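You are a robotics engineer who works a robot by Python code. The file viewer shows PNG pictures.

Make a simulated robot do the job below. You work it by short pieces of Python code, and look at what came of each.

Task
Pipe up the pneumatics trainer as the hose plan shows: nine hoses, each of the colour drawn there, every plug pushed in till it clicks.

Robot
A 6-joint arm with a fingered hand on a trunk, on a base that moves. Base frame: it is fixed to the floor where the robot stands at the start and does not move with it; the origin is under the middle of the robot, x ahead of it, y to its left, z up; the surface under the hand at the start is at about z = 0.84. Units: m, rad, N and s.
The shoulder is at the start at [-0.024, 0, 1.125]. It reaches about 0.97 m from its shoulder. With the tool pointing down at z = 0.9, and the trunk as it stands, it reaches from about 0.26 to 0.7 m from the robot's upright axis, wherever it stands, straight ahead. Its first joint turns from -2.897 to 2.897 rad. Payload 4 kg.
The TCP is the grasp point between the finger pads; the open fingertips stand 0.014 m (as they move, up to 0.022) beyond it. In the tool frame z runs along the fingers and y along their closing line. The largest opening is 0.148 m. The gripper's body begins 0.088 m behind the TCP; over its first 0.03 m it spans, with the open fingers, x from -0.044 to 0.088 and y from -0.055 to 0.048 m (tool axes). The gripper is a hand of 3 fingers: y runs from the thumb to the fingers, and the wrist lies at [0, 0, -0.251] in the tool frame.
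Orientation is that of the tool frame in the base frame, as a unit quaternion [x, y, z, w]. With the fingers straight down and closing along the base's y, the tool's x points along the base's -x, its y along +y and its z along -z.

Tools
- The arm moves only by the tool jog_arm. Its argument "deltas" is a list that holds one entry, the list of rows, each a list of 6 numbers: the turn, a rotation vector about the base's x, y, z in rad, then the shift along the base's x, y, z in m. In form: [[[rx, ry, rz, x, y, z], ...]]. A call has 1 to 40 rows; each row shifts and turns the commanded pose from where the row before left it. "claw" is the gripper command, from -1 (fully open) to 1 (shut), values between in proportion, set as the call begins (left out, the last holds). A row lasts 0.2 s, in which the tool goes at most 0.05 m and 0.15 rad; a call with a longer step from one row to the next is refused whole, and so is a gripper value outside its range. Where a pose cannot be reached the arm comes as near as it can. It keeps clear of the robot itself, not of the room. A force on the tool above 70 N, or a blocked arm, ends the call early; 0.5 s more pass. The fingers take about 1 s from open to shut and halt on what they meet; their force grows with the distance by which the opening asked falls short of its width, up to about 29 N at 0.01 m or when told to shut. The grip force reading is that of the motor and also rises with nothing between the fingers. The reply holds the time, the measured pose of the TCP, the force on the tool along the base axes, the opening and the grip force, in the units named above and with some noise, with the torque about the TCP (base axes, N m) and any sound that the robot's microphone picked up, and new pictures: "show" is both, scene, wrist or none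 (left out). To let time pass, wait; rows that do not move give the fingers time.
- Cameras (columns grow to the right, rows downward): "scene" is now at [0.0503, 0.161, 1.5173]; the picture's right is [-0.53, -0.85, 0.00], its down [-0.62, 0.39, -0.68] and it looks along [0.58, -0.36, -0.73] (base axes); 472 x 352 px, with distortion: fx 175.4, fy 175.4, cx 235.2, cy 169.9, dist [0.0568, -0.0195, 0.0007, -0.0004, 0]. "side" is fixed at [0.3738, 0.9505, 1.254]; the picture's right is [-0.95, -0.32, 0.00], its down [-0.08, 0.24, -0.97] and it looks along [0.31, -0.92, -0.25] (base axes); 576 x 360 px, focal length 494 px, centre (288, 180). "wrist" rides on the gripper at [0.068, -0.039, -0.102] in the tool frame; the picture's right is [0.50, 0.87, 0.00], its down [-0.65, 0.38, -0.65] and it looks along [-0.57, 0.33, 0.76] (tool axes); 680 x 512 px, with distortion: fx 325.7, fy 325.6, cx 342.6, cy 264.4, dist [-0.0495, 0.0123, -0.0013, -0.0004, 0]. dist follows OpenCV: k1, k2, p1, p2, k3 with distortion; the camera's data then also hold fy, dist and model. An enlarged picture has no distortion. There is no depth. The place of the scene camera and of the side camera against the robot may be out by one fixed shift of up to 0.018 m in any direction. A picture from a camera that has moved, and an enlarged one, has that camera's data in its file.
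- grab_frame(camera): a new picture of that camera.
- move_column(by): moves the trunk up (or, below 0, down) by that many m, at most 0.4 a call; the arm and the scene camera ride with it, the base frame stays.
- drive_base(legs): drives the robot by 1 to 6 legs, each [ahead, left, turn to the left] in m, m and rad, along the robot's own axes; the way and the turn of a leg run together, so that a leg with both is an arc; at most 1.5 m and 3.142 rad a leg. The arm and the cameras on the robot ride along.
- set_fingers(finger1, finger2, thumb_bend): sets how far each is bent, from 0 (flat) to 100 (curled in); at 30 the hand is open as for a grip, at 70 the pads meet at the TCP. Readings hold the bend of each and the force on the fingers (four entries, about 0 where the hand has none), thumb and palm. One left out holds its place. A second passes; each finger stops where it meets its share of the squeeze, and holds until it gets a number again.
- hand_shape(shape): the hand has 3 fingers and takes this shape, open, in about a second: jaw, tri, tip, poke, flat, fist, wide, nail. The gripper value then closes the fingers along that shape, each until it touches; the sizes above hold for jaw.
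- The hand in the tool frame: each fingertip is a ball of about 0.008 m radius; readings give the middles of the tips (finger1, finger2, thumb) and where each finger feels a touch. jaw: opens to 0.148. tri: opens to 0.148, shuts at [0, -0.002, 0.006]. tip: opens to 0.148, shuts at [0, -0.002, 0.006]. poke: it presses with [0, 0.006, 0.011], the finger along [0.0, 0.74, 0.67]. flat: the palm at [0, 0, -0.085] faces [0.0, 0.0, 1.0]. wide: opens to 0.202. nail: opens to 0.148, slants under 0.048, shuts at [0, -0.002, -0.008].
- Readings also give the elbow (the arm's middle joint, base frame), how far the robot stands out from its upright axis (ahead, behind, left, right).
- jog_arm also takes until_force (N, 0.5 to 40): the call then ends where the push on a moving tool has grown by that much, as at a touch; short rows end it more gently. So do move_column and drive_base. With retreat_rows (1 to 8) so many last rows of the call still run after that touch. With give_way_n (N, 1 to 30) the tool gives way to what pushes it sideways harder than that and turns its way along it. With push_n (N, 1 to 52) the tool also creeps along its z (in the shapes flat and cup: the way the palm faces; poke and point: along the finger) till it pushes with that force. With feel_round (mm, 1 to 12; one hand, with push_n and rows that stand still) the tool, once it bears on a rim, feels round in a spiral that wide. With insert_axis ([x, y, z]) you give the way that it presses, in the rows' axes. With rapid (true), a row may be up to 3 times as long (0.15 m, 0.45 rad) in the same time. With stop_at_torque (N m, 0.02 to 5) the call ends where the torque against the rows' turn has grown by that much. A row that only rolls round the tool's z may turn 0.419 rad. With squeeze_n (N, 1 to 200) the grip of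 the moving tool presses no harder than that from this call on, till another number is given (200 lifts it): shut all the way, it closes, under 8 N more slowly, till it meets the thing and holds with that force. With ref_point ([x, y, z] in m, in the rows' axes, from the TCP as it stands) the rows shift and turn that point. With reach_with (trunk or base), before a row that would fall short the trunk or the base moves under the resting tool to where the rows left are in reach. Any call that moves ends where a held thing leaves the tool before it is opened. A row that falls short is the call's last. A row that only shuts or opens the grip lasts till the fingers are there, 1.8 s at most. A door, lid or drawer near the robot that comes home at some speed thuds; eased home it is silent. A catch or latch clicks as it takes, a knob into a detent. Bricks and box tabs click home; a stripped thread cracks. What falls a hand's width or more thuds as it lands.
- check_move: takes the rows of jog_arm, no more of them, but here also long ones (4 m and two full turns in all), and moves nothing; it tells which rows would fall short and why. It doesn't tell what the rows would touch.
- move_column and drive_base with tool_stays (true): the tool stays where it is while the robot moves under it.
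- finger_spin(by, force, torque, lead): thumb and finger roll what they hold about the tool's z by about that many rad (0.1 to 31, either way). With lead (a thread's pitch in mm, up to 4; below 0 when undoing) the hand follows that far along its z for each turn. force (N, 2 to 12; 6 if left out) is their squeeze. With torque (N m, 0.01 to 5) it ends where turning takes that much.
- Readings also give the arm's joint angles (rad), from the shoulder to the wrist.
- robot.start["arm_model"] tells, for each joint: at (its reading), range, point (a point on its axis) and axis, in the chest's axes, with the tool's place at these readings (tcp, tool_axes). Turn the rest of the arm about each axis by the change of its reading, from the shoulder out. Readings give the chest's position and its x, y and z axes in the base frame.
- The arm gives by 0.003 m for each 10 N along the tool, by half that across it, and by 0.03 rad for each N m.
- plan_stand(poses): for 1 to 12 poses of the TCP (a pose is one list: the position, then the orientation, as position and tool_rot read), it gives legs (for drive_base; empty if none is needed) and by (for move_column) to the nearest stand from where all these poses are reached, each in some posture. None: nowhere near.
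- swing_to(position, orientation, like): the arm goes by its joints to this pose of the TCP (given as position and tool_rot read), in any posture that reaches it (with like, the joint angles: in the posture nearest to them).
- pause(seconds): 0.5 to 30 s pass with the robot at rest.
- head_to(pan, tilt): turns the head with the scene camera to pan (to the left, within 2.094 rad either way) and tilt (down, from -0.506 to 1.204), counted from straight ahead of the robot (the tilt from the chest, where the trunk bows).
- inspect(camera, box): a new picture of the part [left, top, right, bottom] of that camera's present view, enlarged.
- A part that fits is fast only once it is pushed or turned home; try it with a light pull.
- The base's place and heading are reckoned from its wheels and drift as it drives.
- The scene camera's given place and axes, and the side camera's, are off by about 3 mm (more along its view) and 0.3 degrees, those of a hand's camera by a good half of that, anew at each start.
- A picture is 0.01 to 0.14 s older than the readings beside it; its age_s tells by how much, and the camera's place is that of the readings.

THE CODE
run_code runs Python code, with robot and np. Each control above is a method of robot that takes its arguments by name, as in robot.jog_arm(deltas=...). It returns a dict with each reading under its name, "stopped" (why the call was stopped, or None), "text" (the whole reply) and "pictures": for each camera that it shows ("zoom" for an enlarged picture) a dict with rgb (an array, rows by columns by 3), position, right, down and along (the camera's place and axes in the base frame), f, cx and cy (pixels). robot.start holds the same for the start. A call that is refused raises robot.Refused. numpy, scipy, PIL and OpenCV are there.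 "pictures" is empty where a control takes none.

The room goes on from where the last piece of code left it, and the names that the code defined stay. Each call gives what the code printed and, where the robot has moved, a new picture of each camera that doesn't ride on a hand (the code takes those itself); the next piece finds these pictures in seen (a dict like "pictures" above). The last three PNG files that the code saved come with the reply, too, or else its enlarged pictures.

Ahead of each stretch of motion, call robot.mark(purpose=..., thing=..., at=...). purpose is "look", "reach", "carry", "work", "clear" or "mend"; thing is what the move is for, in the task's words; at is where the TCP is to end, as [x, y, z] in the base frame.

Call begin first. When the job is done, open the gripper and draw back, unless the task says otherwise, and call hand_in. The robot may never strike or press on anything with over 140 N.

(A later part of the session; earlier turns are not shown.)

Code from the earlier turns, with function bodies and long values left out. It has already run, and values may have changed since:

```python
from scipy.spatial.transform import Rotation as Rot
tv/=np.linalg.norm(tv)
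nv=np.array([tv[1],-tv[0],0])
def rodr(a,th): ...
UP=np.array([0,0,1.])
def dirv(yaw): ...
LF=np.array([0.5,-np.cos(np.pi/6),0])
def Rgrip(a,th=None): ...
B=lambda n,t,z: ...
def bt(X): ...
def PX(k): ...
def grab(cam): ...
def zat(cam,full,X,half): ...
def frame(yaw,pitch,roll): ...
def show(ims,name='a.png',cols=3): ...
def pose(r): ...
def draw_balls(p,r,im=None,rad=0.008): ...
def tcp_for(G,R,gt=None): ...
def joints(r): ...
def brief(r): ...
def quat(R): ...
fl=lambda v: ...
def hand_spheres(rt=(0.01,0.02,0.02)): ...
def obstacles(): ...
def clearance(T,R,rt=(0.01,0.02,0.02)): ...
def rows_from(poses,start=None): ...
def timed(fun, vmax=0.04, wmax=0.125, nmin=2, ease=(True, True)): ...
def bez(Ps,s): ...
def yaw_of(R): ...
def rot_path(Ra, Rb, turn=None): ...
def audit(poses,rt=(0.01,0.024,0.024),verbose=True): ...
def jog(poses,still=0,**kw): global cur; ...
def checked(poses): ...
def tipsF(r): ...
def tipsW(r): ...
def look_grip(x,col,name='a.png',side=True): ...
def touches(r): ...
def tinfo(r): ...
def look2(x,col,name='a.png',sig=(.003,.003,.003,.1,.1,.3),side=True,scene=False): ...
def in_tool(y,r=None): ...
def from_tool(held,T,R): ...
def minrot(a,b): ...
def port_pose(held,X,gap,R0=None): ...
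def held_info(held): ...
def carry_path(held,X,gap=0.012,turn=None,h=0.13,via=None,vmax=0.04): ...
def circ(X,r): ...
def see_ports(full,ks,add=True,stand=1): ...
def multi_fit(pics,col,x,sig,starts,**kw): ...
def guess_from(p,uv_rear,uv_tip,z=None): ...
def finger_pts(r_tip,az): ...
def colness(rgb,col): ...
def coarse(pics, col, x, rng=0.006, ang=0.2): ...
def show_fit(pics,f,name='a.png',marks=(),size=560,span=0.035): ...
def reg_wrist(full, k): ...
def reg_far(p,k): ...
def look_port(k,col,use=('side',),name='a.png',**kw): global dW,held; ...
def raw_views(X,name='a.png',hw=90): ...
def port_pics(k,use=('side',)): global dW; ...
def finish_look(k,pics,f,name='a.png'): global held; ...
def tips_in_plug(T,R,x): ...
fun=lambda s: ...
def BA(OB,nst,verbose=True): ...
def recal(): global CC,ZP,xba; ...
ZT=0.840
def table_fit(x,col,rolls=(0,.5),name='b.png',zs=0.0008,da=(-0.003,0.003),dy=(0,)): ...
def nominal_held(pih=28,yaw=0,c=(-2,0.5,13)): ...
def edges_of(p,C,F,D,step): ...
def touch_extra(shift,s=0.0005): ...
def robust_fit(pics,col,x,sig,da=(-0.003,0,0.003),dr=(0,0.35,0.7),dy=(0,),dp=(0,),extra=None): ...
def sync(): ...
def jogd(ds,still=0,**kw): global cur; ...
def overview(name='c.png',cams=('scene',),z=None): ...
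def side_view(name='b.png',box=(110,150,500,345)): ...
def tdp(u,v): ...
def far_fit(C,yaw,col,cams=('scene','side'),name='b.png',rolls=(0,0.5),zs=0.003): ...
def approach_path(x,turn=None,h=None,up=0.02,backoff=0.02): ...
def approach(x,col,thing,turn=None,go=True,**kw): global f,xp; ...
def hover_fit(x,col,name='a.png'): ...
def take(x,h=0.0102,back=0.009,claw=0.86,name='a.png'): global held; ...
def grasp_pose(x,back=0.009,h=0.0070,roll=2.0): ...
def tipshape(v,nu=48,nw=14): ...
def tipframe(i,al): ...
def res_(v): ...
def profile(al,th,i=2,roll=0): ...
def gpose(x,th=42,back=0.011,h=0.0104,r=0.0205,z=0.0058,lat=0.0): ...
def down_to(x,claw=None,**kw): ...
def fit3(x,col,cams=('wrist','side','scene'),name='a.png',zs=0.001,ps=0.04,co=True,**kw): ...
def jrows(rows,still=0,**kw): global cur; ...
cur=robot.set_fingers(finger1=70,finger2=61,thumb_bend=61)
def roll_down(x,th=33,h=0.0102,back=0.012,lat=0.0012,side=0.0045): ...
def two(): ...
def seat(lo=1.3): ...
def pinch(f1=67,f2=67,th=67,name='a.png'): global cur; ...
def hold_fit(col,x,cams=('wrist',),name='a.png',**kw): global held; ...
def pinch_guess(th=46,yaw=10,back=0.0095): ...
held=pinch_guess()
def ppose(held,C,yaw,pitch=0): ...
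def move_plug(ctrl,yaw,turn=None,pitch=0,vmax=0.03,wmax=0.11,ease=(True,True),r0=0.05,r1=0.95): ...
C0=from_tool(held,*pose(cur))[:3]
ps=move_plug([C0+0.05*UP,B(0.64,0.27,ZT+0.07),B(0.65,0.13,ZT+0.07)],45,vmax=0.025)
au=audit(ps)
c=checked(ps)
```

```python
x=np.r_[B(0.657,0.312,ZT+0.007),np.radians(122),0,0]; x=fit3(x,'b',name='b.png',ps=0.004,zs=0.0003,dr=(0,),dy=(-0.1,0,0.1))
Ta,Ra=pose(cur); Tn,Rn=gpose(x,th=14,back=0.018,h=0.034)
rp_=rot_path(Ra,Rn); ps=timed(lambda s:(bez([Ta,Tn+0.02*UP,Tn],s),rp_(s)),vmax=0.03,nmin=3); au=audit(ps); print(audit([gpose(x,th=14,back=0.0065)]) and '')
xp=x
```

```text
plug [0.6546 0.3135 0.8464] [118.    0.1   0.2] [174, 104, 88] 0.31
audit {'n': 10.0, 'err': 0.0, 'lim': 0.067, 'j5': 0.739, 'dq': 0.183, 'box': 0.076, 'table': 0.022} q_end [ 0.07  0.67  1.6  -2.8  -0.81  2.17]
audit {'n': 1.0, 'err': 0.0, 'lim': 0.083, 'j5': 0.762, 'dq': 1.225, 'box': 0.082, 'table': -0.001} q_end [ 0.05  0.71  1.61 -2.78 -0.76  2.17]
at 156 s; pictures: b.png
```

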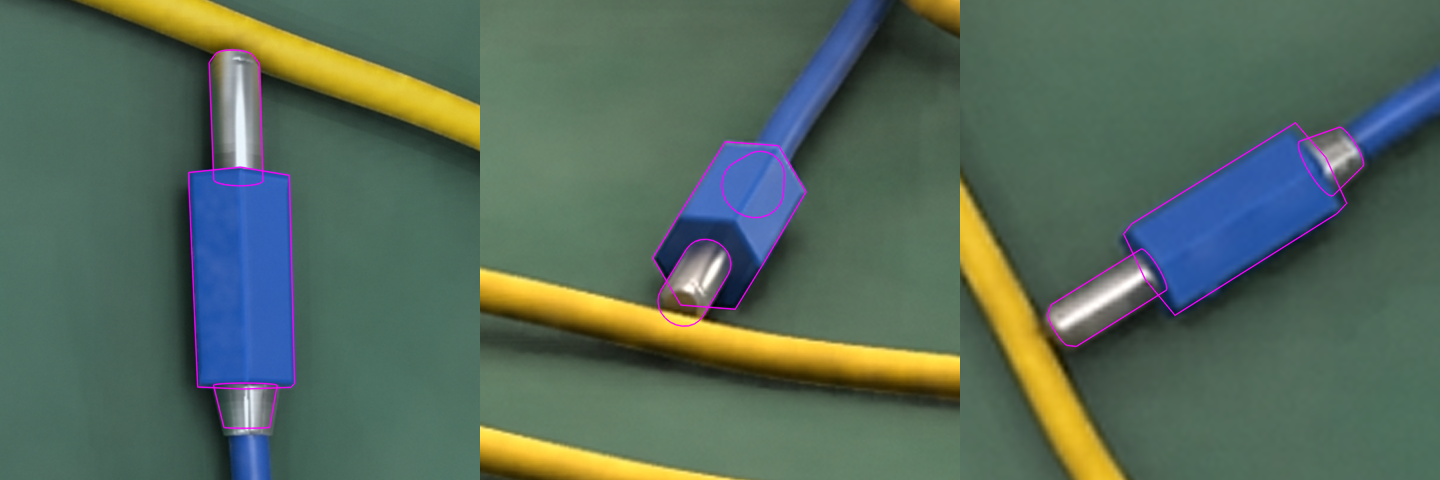

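```python
c=checked(ps)
if 'every row is in reach' in c['text']:
    robot.mark(purpose='reach',thing='blue hose plug',at=fl(gpose(xp,th=14,back=0.0065)[0])); jog(ps,claw=0.66); sync()
    y=fit3(xp,'b',cams=('wrist',),name='b.png',co=False,ps=0.004,zs=0.0003,dr=(0,)); print((frame(xp[3],0,0).T@(y[:3]-xp[:3])*1e3).round(1)); print(tipsF(cur).round(1).tolist())
```

```text
check: every row is in reach | fingertips at the last pose, as now bent (base frame): [[0.722, 0.069, 0.88], [0.736, 0.051, 0.875], [0.71, 0.045, 0.878]]
t 158.5 stopped None TCP [0.6579 0.3056 0.8816] F [ 1.1 -0.4  0.4] q [ 0.07  0.67  1.6  -2.8  -0.81  2.18]
  bend [63.0, 63.0, 63.0] ff [0.0, 0.1, 0.0, 0.1, 0.0, 0.1] gf 0.0 tips [[0.0178, 0.0097, 0.0062], [-0.0176, 0.0103, 0.0062], [0.0, -0.0207, 0.0057]]
  >> joints allow a turn about the tool's z of: [0.698, -5.061]
  miss mm [-1.1  0.4 -0.5] mrad [-1.2 -0.7 -3.7]
plug [0.6536 0.3134 0.8464] [118.   -0.    1.7] [154] 0.22
[ 0.4  0.9 -0. ]
[[20.3, 0.5, 6.2], [-10.1, -17.7, 6.2], [-10.4, 17.9, 5.7]]
at 159 s; pictures: scene, side, b.png
```

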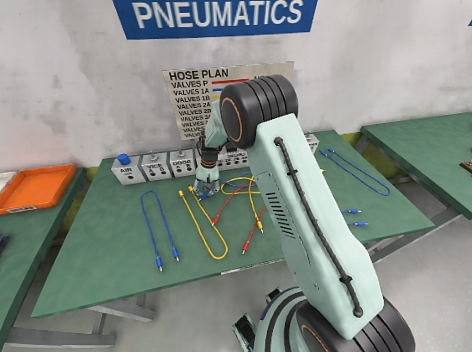

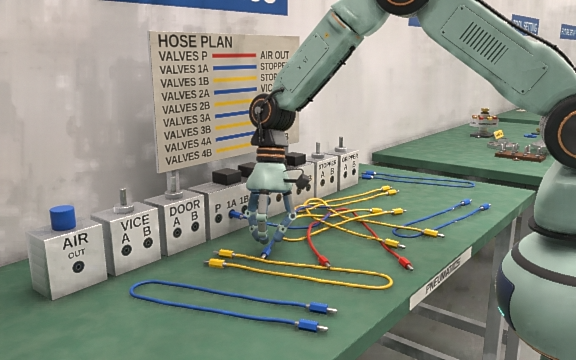

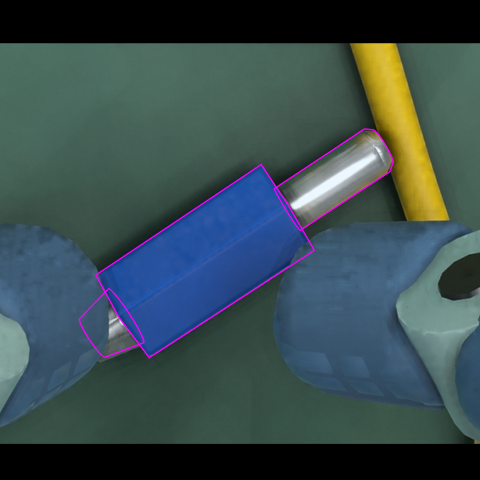

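```python
xp[:3]=0.5*(xp[:3]+y[:3]); down_to(xp,th=14,h=0.0100,back=0.0075)
T,R=pose(cur); raw_views(T+R@[0,0,0.01]);
```

```text
audit {'n': 4.0, 'err': 0.0, 'lim': 0.068, 'j5': 0.762, 'dq': 0.018, 'box': 0.08, 'table': -0.002} q_end [ 0.05  0.71  1.61 -2.78 -0.76  2.17]
t 159.7 stopped None TCP [0.6545 0.3167 0.8598] F [-0.8 -0.5  2.4] q [ 0.05  0.72  1.6  -2.78 -0.77  2.17]
  bend [63.0, 63.0, 63.0] ff [1.2, 0.0, 0.0, 0.0, 0.1, 0.0] gf 0.1 tips [[0.0178, 0.0097, 0.0062], [-0.0176, 0.0103, 0.0062], [0.0, -0.0207, 0.0057]]
  >> touch: [[0.0172, 0.0088, 0.0153], -, -]
  >> joints allow a turn about the tool's z of: [0.698, -5.061]
  miss mm [0.9 2.3 1.7] mrad [ 5.6 -0.   4.1]
  touch f1 [19.3  1.  15.3] h 9.7
[[23.9, -1.4, 11.3], [-5.6, -19.6, 3.9], [-6.0, 16.0, 4.2]] h [17.8 10.3 10.7]
at 161 s; pictures: scene, side, a.png
```

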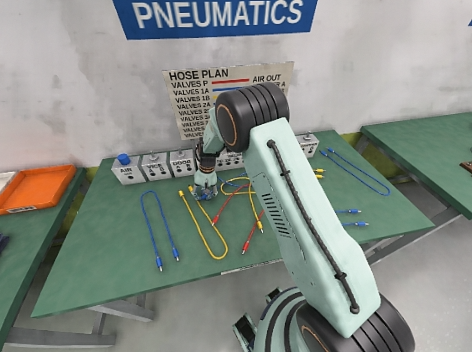

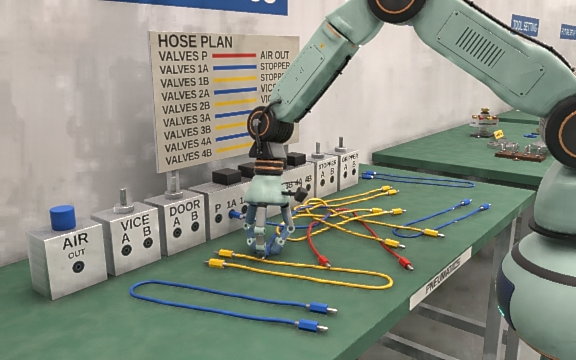

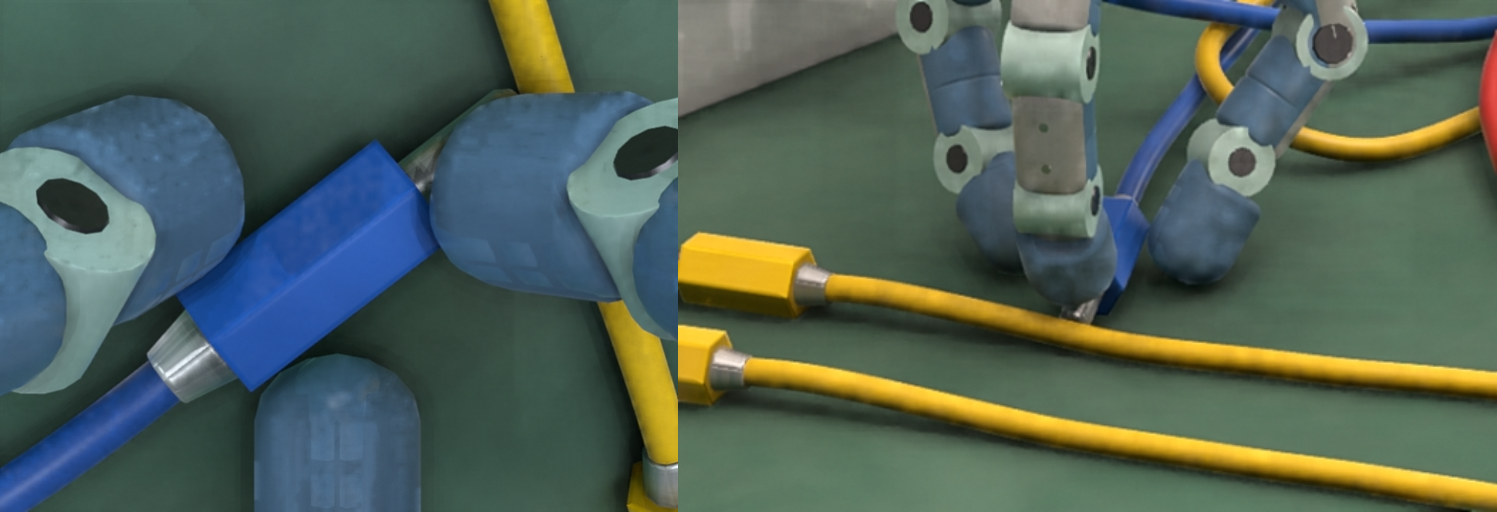

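```python
x=xp.copy(); x[4]=-0.17; x[2]+=0.0025; x[:3]+=0.001*dirv(x[3]); y=fit3(x,'b',cams=('wrist',),name='b.png',co=False,ps=0.08,zs=0.001,dr=(0,),da=(0,))
jog([],still=3,claw=0.77); tinfo(cur); sync(); print(tipsF(cur).round(1).tolist(),'h',((tipsW(cur)[:,2]-ZT)*1e3).round(1))
T,R=pose(cur); raw_views(T+R@[0,0,0.01]);
```

```text
plug [0.6551 0.3143 0.8487] [117.5 -11.6   0.8] [143] 0.3
t 167.1 stopped None TCP [0.6548 0.3162 0.8599] F [-0.7 -1.   5.3] q [ 0.05  0.71  1.6  -2.78 -0.77  2.17]
  bend [71.0, 69.0, 66.0] ff [2.8, 2.6, 0.0, 0.0, 4.2, 0.1] gf 2.6 tips [[0.0069, 0.004, 0.0014], [-0.0101, 0.0084, 0.0045], [0.0004, -0.0118, 0.0044]]
  >> mean force: [-0.07, 0.28, 3.04]
  >> touch: [[0.0041, 0.0031, 0.0083], [-0.0094, 0.0008, 0.0115], [-0.0025, -0.0085, 0.0068]]
  >> joints allow a turn about the tool's z of: [0.698, -5.061]
  touch f1 [ 5.1 -0.6  8.3] h 13.1
  touch f2 [-7.7 -5.4 11.5] h 6.9
  touch th [-6.4  6.1  6.8] h 11.7
[[8.0, -0.0, 1.4], [-4.5, -12.3, 4.5], [-5.6, 10.4, 4.4]] h [22.  16.  15.7]
at 167 s; pictures: scene, side, b.png, a.png
```

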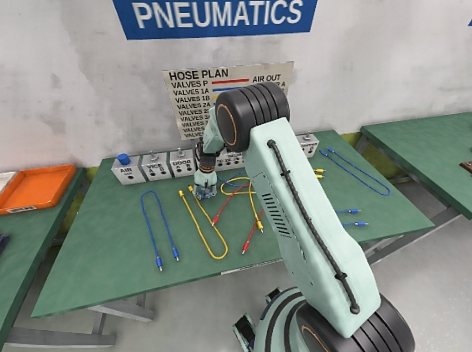

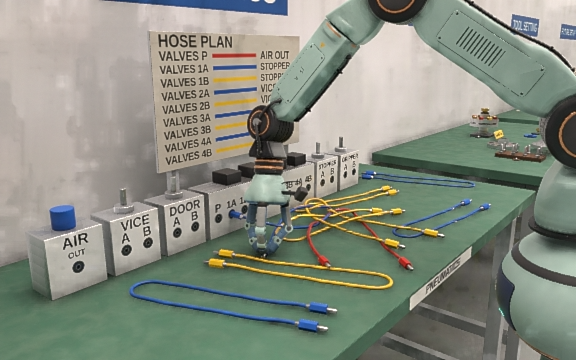

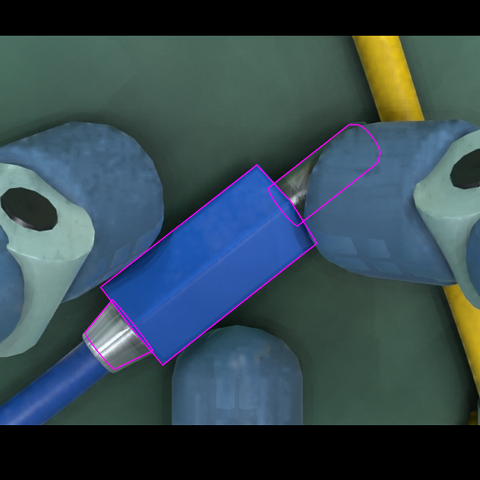

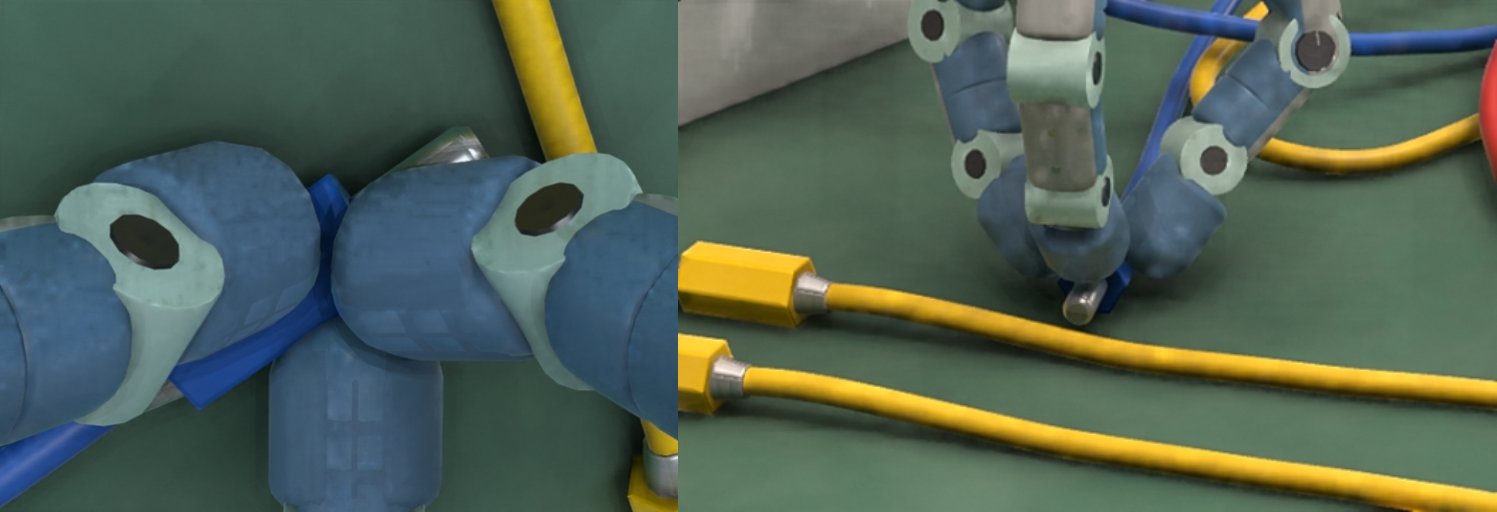

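```python
robot.mark(purpose='mend',thing='blue hose plug',at=fl(pose(cur)[0]+0.02*UP))
a=dirv(xp[3]); jrows([np.r_[0,0,0,0.006*UP],np.r_[0,0,0,0.012*UP-0.005*a],np.r_[0,0,0,0.006*UP-0.005*a]],claw=0.66)
y=fit3(xp,'b',name='b.png',ps=0.004,zs=0.0003,dr=(0,)); print((frame(xp[3],0,0).T@(y[:3]-xp[:3])*1e3).round(1))
y2=fit3(y,'b',cams=('wrist',),name='a.png',co=False,ps=0.004,zs=0.0003,dr=(0,)); print((frame(xp[3],0,0).T@(y2[:3]-xp[:3])*1e3).round(1))
```

```text
t 168.2 stopped None TCP [0.6585 0.3076 0.8835] F [ 0.4  0.3 -0.3] q [ 0.07  0.68  1.6  -2.79 -0.81  2.17]
  bend [65.0, 64.0, 63.0] ff [0.0, 0.0, 0.1, 0.1, 0.0, 0.0] gf 0.1 tips [[0.0162, 0.0088, 0.0051], [-0.0157, 0.0106, 0.005], [0.0005, -0.0196, 0.0049]]
  >> joints allow a turn about the tool's z of: [0.698, -5.061]
  moved [  5.1 -10.3  21. ]
plug [0.6579 0.3141 0.8466] [118.5  -0.2   1. ] [138, 102, 88] 0.38
[-1.2 -3.6  0.2]
plug [0.6579 0.3141 0.8466] [118.6  -0.2   1.2] [138] 0.22
[-1.2 -3.7  0.2]
at 168 s; pictures: scene, side, b.png, a.png
```

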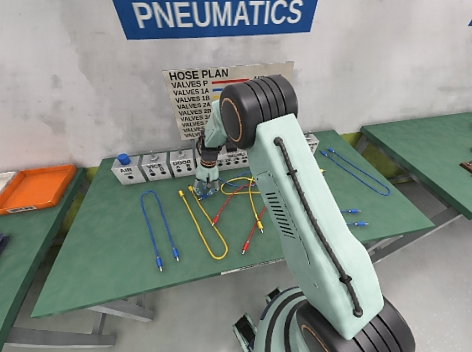

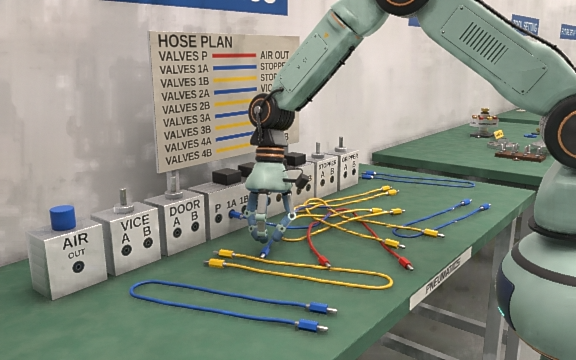

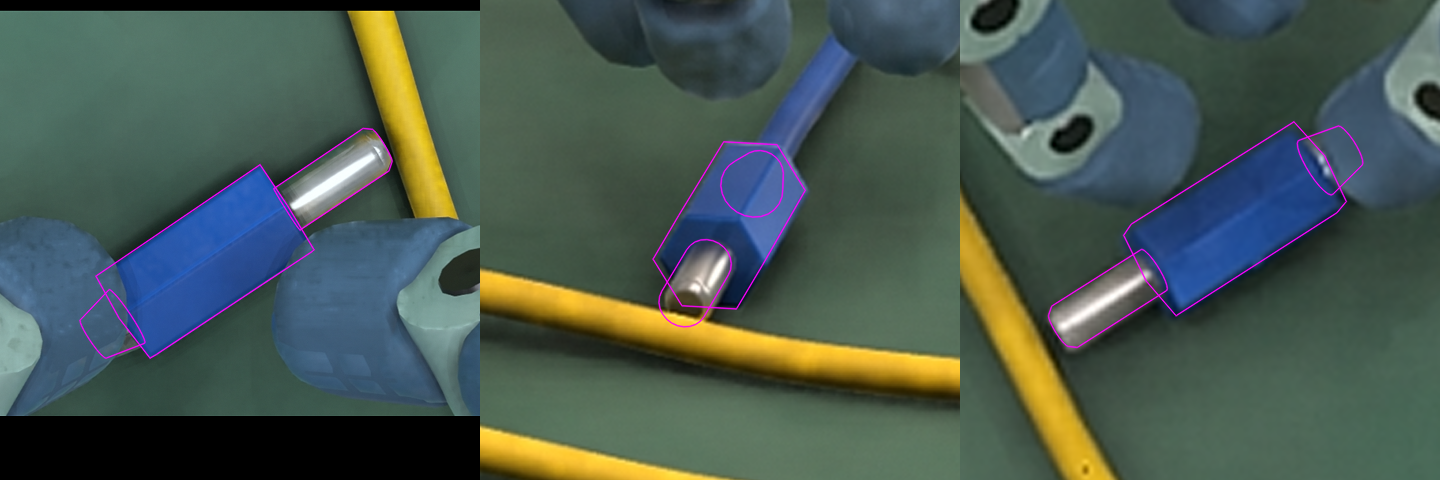

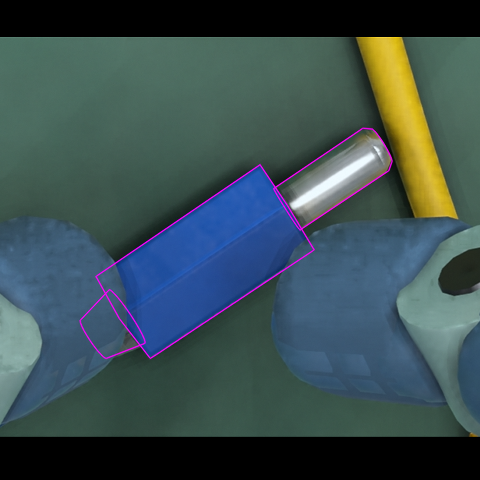

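```python
xp=y2.copy()
Tg,Rg=gpose(xp,th=18,h=0.0098,back=0.0014,r=0.0165); Ta,Ra=pose(cur); rp=rot_path(Ra,Rg)
robot.mark(purpose='reach',thing='blue hose plug',at=fl(Tg))
ps=[(0.5*(Ta+Tg+0.022*UP),rp(0.5)),(Tg+0.02*UP,Rg),(Tg+0.016*UP,Rg),(Tg+0.012*UP,Rg),(Tg+0.008*UP,Rg),(Tg+0.004*UP,Rg),(Tg,Rg)]; audit(ps)
jog(ps,claw=0.77); tinfo(cur); sync(); print(tips_in_plug(*pose(cur),xp).round(1).tolist(),'h',((tipsW(cur)[:,2]-ZT)*1e3).round(1))
T,R=pose(cur); raw_views(T+R@[0,0,0.01]);
```

```text
audit {'n': 7.0, 'err': 0.0, 'lim': 0.11, 'j5': 0.812, 'dq': 0.041, 'box': 0.077, 'table': -0.002} q_end [ 0.07  0.74  1.58 -2.7  -0.81  2.08]
t 169.9 stopped None TCP [0.6539 0.3188 0.8585] F [-0.1  0.4  3.5] q [ 0.07  0.74  1.58 -2.69 -0.82  2.08]
  bend [65.0, 65.0, 66.0] ff [2.4, 0.6, 0.1, 0.1, 0.6, 0.1] gf 0.1 tips [[0.0148, 0.0082, 0.0065], [-0.0136, 0.0096, 0.0061], [0.0002, -0.0167, 0.0052]]
  >> touch: [[0.0133, 0.0086, 0.0158], [-0.0118, 0.0018, 0.0087], [-0.0043, -0.0118, 0.0098]]
  >> joints allow a turn about the tool's z of: [0.873, -5.061]
  miss mm [-1.8  0.6  0.6] mrad [3.  2.9 0.5]
  touch f1 [15.8 -0.8 15.8] h 8.4
  touch f2 [-9.3 -7.5  8.7] h 7.3
  touch th [-9.6  8.1  9.8] h 6.2
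[[23.7, 0.1, 12.4], [0.8, -15.3, 5.3], [-0.5, 14.4, 5.8]] h [19.  11.9 12.4]
at 170 s; pictures: scene, side, a.png
```

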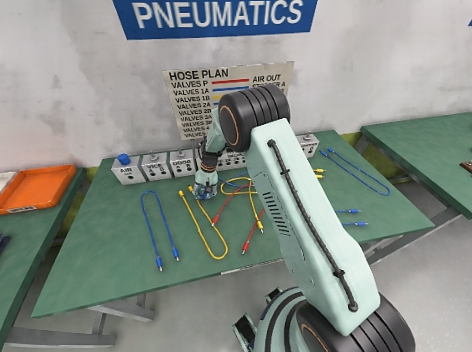

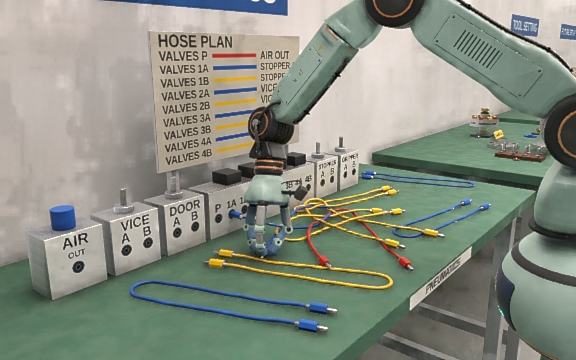

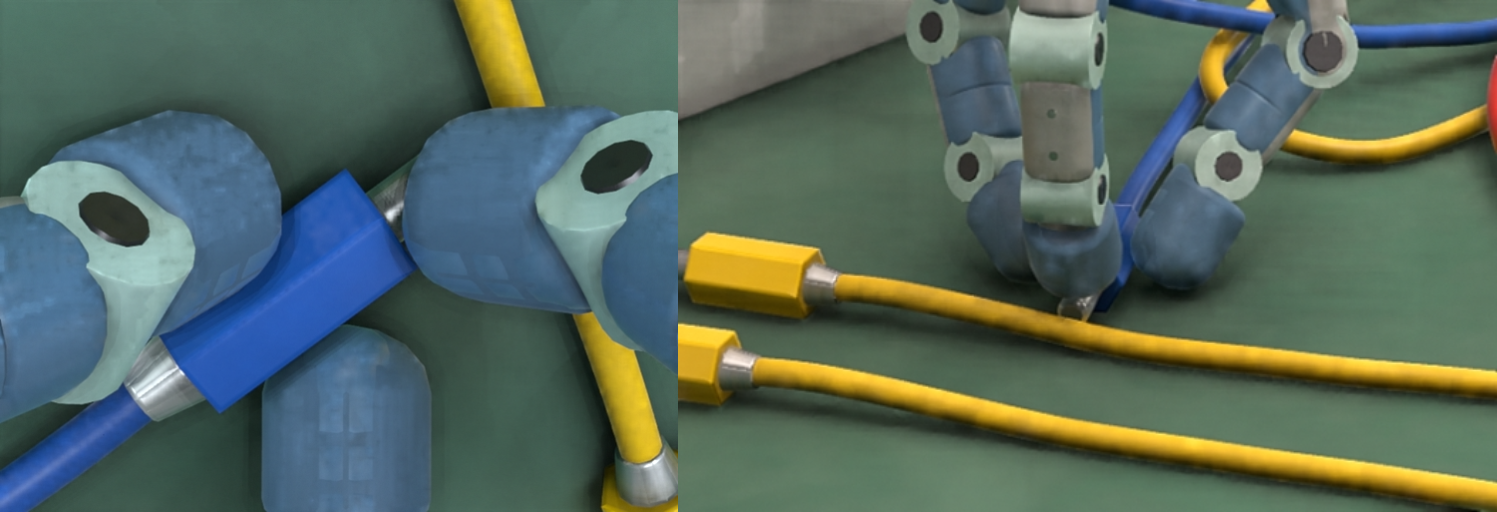

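```python
jog([],still=2,claw=0.86,squeeze_n=3); tinfo(cur); sync(); print(tipsF(cur).round(1).tolist(),'h',((tipsW(cur)[:,2]-ZT)*1e3).round(1))
T,R=pose(cur); raw_views(T+R@[0,0,0.01]);
```

```text
t 170.6 stopped None TCP [0.6539 0.3187 0.8586] F [-0.8  0.   4.2] q [ 0.07  0.74  1.58 -2.69 -0.82  2.08]
  bend [66.0, 67.0, 66.0] ff [3.2, 2.2, 0.0, 0.1, 2.3, 0.0] gf 2.9 tips [[0.0134, 0.0081, 0.005], [-0.0122, 0.0073, 0.0057], [0.0, -0.0152, 0.0055]]
  >> mean force: [0.11, 0.1, 3.59]
  >> touch: [[0.0107, 0.0068, 0.0145], [-0.0102, 0.0028, 0.0089], [-0.0044, -0.0111, 0.0089]]
  >> joints allow a turn about the tool's z of: [0.873, -5.061]
  touch f1 [12.7 -0.5 14.5] h 8.8
  touch f2 [-7.4 -7.5  8.9] h 7.8
  touch th [-9.4  7.4  8.9] h 7.2
[[15.7, -0.3, 5.0], [-6.9, -12.4, 5.7], [-7.6, 13.2, 5.5]] h [20.2 12.5 12.5]
at 171 s; pictures: scene, side, a.png
```

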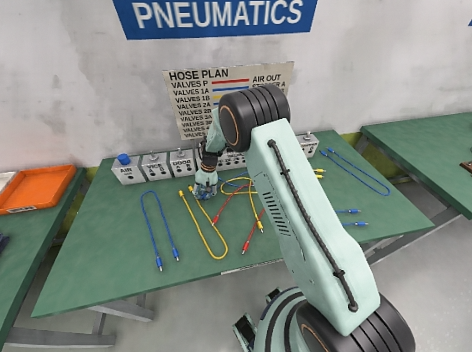

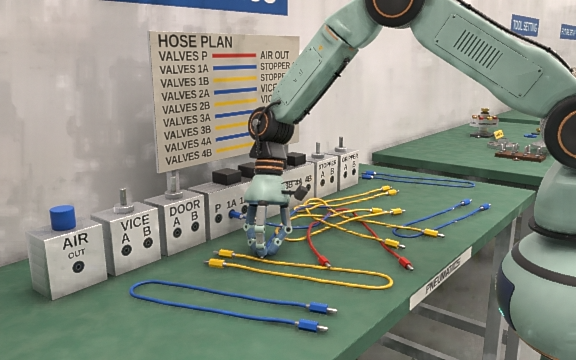

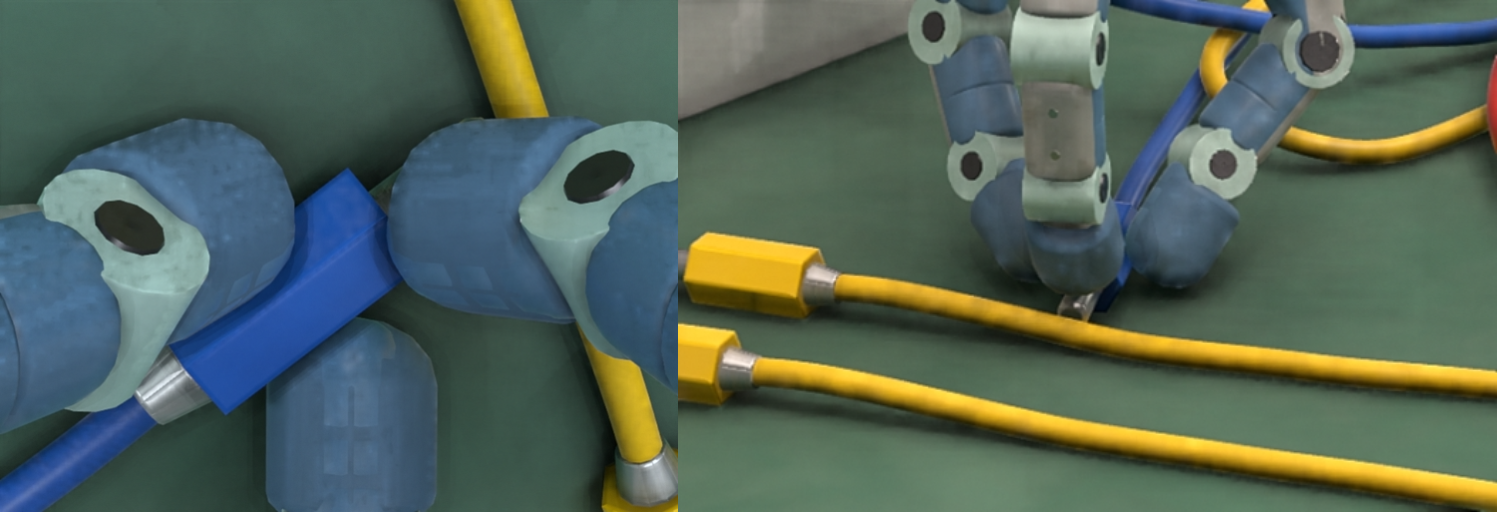

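```python
x=xp.copy(); x[4]=-0.2; x[2]+=0.0028; x[:3]+=0.001*dirv(x[3]); y=fit3(x,'b',cams=('wrist',),name='b.png',co=False,ps=0.08,zs=0.0006,dr=(0,),da=(0,))
hh=in_tool(y); held_info(hh); print(bt(pose(cur)[0]))
Ps=[]
for i in range(6): sync(); Ps.append(bt(pose(cur)[0]))
print(np.array(Ps).round(4))
```

```text
plug [0.658  0.3156 0.8489] [120.3  -3.1  -1.1] [95] 0.34
held c [-7.6 -0.7  9.3] pitch-in-hand 68.7 yaw 1.7
   f1 touch in plug [20.8 -0.5  2.5] tip [20.1 -0.5 12.4]
   f2 touch in plug [-0.2 -6.8  0.3] tip [ -1.  -11.7   3.3]
   th touch in plug [-1.5  8.2 -0.1] tip [-1.  13.8  3.8]
[0.6553 0.319  0.8601]
[[0.6553 0.319  0.8601]
 [0.6553 0.319  0.8601]
 [0.6553 0.319  0.8601]
 [0.6553 0.319  0.8601]
 [0.6553 0.319  0.8601]
 [0.6553 0.319  0.8601]]
at 171 s; pictures: b.png
```

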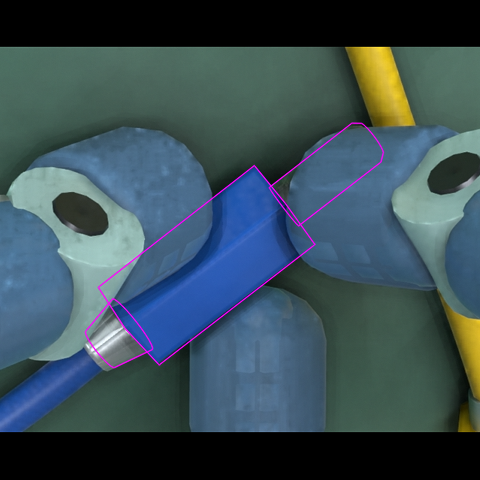

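```python
def about(P,rv,d=np.zeros(3)):
    T=pose(cur)[0]; return np.r_[rv,P+Rot.from_rotvec(rv).apply(T-P)+d-T]
a=dirv(xp[3]); l=np.cross(UP,a); T,R=pose(cur); P=T+R@touches(cur)[0]
jrows([about(P,-0.07*l,-0.0012*UP)],still=2); print(tipsF(cur).round(1).tolist(),'h',((tipsW(cur)[:,2]-ZT)*1e3).round(1))
T,R=pose(cur); raw_views(T+R@[0,0,0.01]);
```

```text
t 171.5 stopped None TCP [0.6554 0.3186 0.8576] F [-0.7 -0.3  8. ] q [ 0.1   0.76  1.56 -2.62 -0.86  2.  ]
  bend [67.0, 67.0, 66.0] ff [4.8, 2.9, 0.0, 0.0, 4.2, 0.0] gf 3.3 tips [[0.0134, 0.0081, 0.005], [-0.0125, 0.0085, 0.0041], [0.0, -0.0152, 0.0055]]
  >> mean force: [-0.16, -0.2, 8.09]
  >> touch: [[0.0105, 0.0064, 0.0139], [-0.0101, 0.004, 0.0085], [-0.004, -0.0115, 0.0104]]
  >> joints allow a turn about the tool's z of: [0.873, -4.887]
  touch f1 [12.3 -0.3 13.9] h 9.4
  touch f2 [-6.7 -8.5  8.5] h 7.2
  touch th [-9.2  8.  10.4] h 4.5
  moved [-0.  -0.7 -1.9]
[[15.7, -0.3, 5.0], [-6.6, -13.6, 4.1], [-7.6, 13.2, 5.5]] h [19.4 11.9 10.2]
at 172 s; pictures: scene, side, a.png
```

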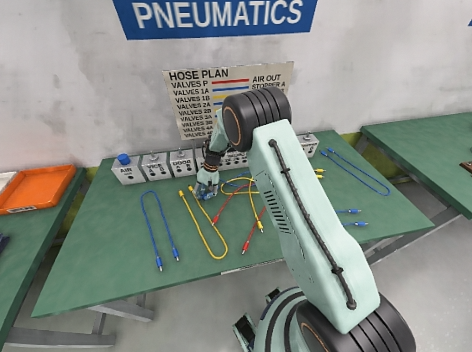

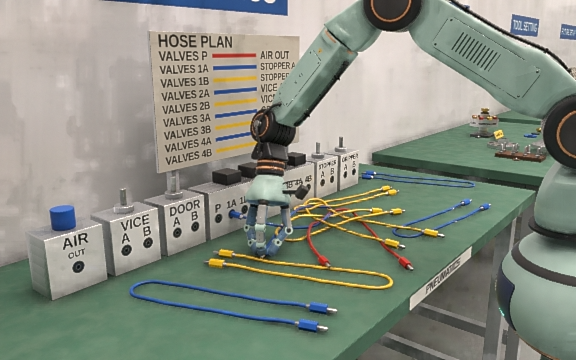

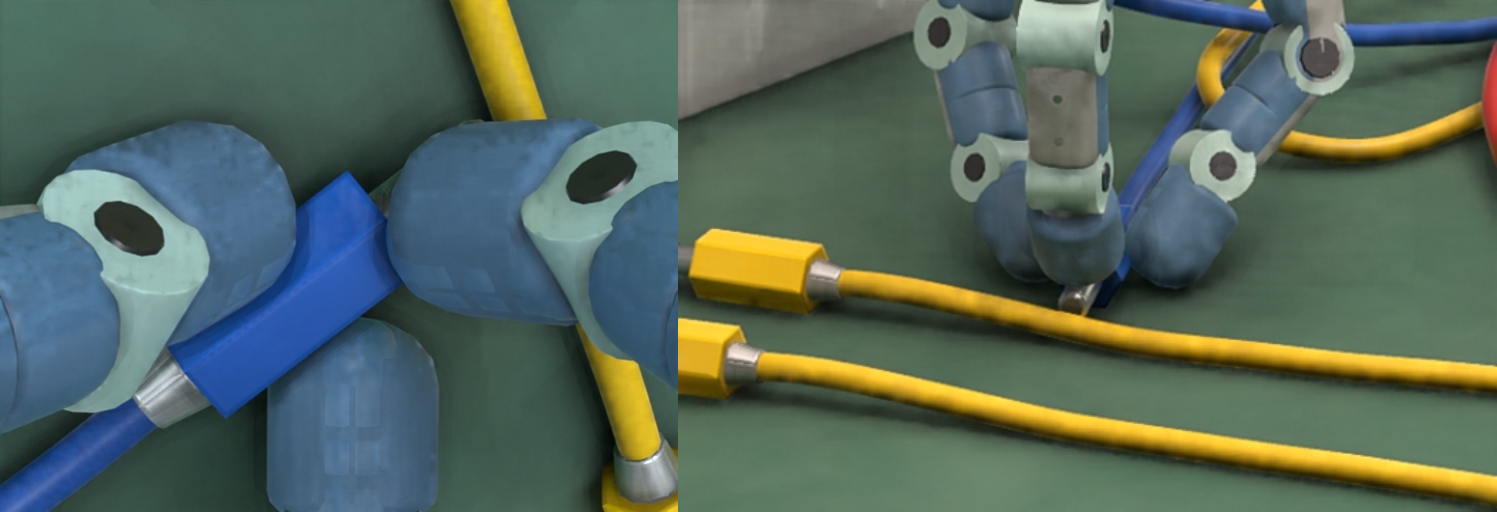

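```python
Rc=rodr(l,-0.07)@Rg; Tc=P+rodr(l,-0.07)@(Tg-P)-0.0012*UP     # commanded pose now
Tg2,Rg2=gpose(xp,th=14.5,h=0.0098,back=0.0072); rp=rot_path(Rc,Rg2)
ps=[(Tc+0.004*UP,Rc),(Tg2+0.006*UP,rp(0.7)),(Tg2+0.003*UP,Rg2),(Tg2,Rg2)]
cur=robot.jog_arm(deltas=[rows_from(ps,start=(Tc,Rc))],claw=0.66); brief(cur); tinfo(cur); sync(); print(tips_in_plug(*pose(cur),xp).round(1).tolist(),'h',((tipsW(cur)[:,2]-ZT)*1e3).round(1))
x=xp.copy(); x[4]=-0.2; x[2]+=0.0028; x[:3]+=0.001*dirv(x[3]); y=fit3(x,'b',cams=('wrist',),name='b.png',co=False,ps=0.08,zs=0.001,dr=(0,),da=(0,))
T,R=pose(cur); raw_views(T+R@[0,0,0.01]);
```

```text
t 172.6 stopped None TCP [0.656  0.3161 0.858 ] F [-0.4  0.5  1.4] q [ 0.05  0.72  1.59 -2.77 -0.78  2.15]
  bend [64.0, 64.0, 63.0] ff [2.1, 0.0, 0.1, 0.0, 0.0, 0.0] gf 0.0 tips [[0.017, 0.0102, 0.0052], [-0.017, 0.0097, 0.0055], [0.0005, -0.0199, 0.0059]]
  >> touch: [[0.0156, 0.0087, 0.0154], -, -]
  >> joints allow a turn about the tool's z of: [0.873, -5.061]
  touch f1 [17.9  0.3 15.4] h 7.6
[[23.2, -0.5, 12.4], [-5.5, -17.0, 4.6], [-5.0, 17.4, 4.4]] h [19.  11.2 10.9]
plug [0.658  0.3155 0.8498] [118.8 -10.7   2.3] [140] 0.32
at 176 s; pictures: scene, side, b.png, a.png
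```

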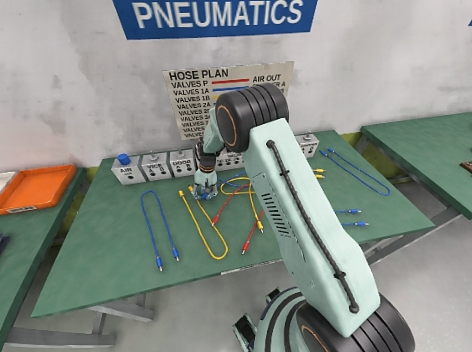

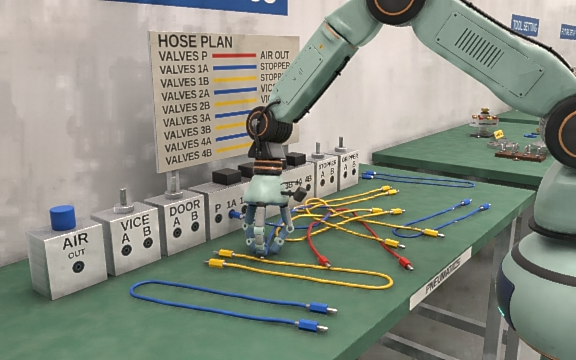

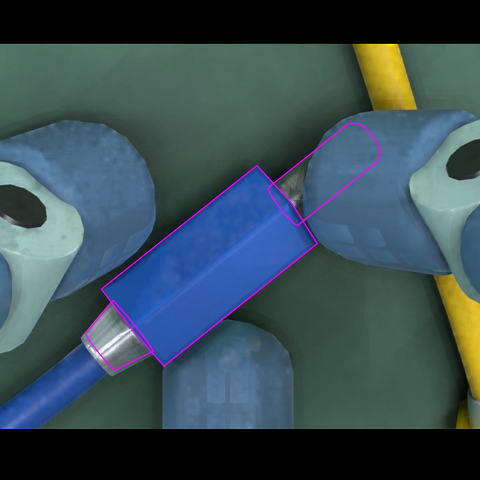

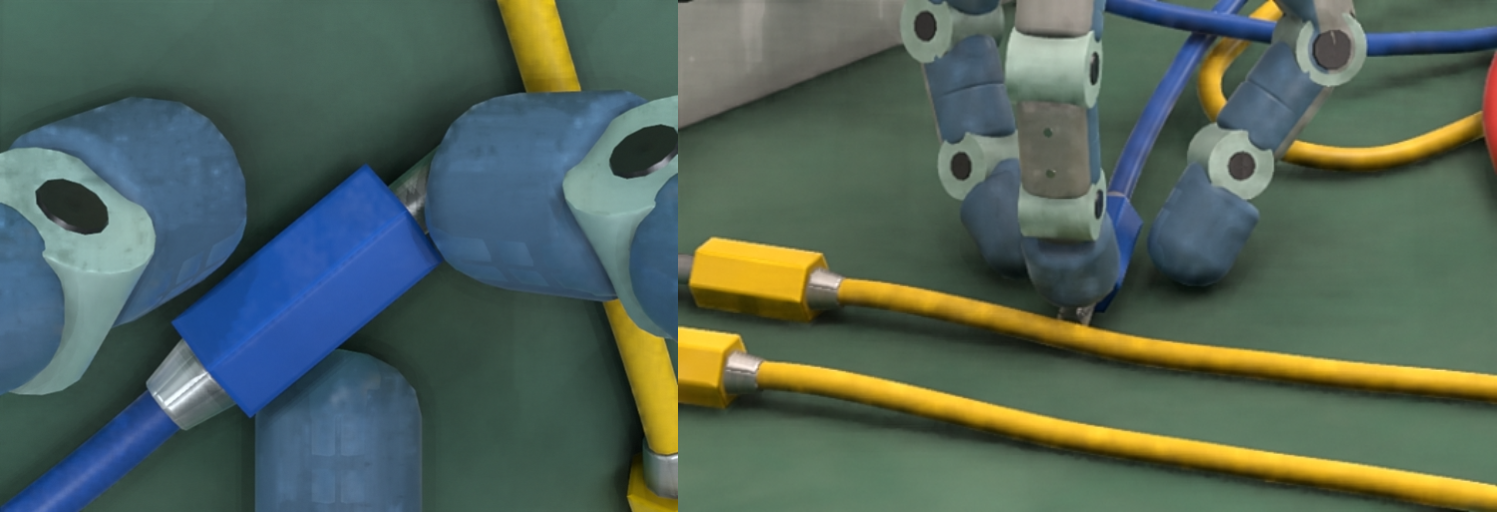

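```python
jog([],still=3,claw=0.86,squeeze_n=3); tinfo(cur); sync(); print(tipsF(cur).round(1).tolist(),'h',((tipsW(cur)[:,2]-ZT)*1e3).round(1))
T,R=pose(cur); raw_views(T+R@[0,0,0.01]);
```

```text
t 176.9 stopped None TCP [0.656  0.3162 0.8583] F [-0.1  0.5  3. ] q [ 0.05  0.72  1.59 -2.77 -0.78  2.15]
  bend [65.0, 66.0, 65.0] ff [4.2, 2.9, 0.0, 0.1, 2.2, 0.1] gf 3.0 tips [[0.0143, 0.0074, 0.0058], [-0.0145, 0.0079, 0.0056], [-0.0002, -0.0167, 0.0055]]
  >> mean force: [0.42, 0.81, 2.44]
  >> touch: [[0.0124, 0.0062, 0.0144], [-0.0111, 0.003, 0.0056], [-0.0033, -0.0107, 0.0059]]
  >> joints allow a turn about the tool's z of: [0.873, -5.061]
  touch f1 [13.8  0.8 14.4] h 7.9
  touch f2 [-8.1 -8.1  5.6] h 10.8
  touch th [-8.2  7.6  5.9] h 10.5
[[16.1, 0.7, 5.8], [-8.6, -14.1, 5.6], [-8.5, 14.4, 5.5]] h [17.9 11.8 11.9]
at 177 s; pictures: scene, side, a.png
```

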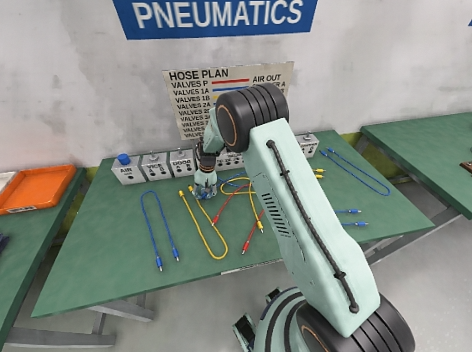

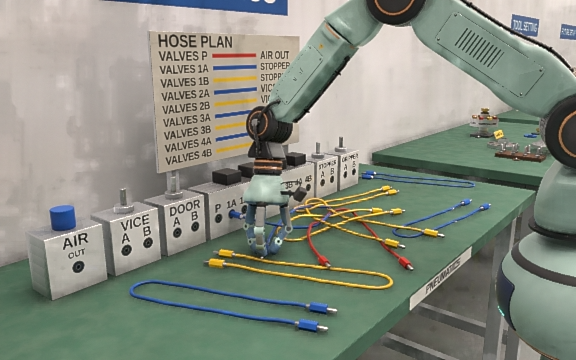

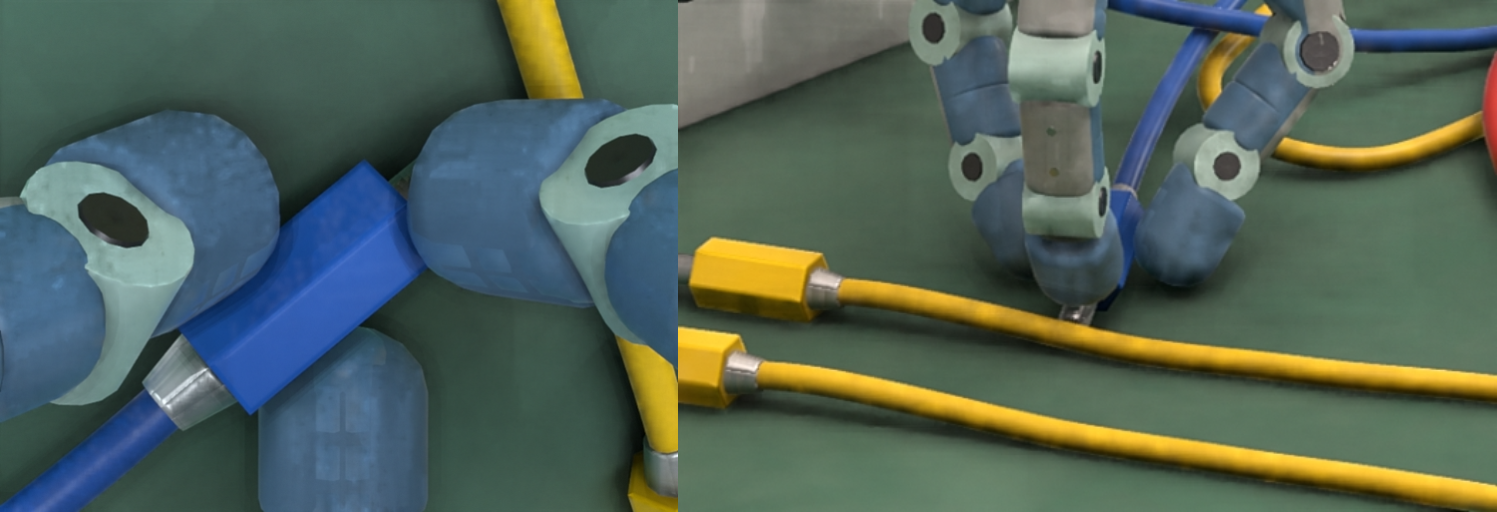

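```python
def rock(deg,up=0.0015,n=4,fwd=0.0,**kw):
    T,R=pose(cur); tc=touches(cur); P=T+R@(0.5*(tc[1]+tc[2])); l=R@LF; l[2]=0; l/=np.linalg.norm(l); a=np.cross(l,UP); ps=[]
    for s in np.arange(1,n+1)/n:
        Q=rodr(l,-np.radians(deg)*s); ps.append((P+Q@(T-P)+up*UP*min(1,2*s)+fwd*a*s,Q@R))
    audit(ps); jog(ps,**kw); tinfo(cur); sync(); print(tipsF(cur).round(1).tolist(),'h',((tipsW(cur)[:,2]-ZT)*1e3).round(1))
robot.mark(purpose='carry',thing='blue hose plug',at=fl(PX('SA')-0.05*nv))
rock(30); T,R=pose(cur); raw_views(T+R@[0,0,0.01]);
```

```text
audit {'n': 4.0, 'err': 0.0, 'lim': 0.24, 'j5': 0.869, 'dq': 0.154, 'box': 0.028, 'table': -0.0} q_end [ 0.25  0.91  1.41 -2.33 -1.2   1.73]
t 178.3 stopped None TCP [0.6585 0.3131 0.8614] F [ 0.4 -0.2  0.7] q [ 0.24  0.91  1.41 -2.33 -1.2   1.73]
  bend [68.0, 66.0, 65.0] ff [0.1, 3.1, 0.1, 0.0, 3.1, 0.0] gf 2.8 tips [[0.012, 0.0058, 0.0045], [-0.0135, 0.0094, 0.0048], [0.0006, -0.0163, 0.0062]]
  >> touch: [-, [-0.0106, 0.0036, 0.0061], [-0.0032, -0.0108, 0.0061]]
  >> joints allow a turn about the tool's z of: [1.222, -4.712]
  miss mm [-0.5  0.6 -1.7] mrad [-2.4 -3.1  2.2]
  touch f2 [-7.4 -8.4  6.1] h 11.9
  touch th [-8.2  7.8  6.1] h 11.3
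[[13.3, 1.0, 4.5], [-7.0, -14.9, 4.8], [-7.6, 14.4, 6.2]] h [27.5 13.  11.6]
at 178 s; pictures: scene, side, a.png
```

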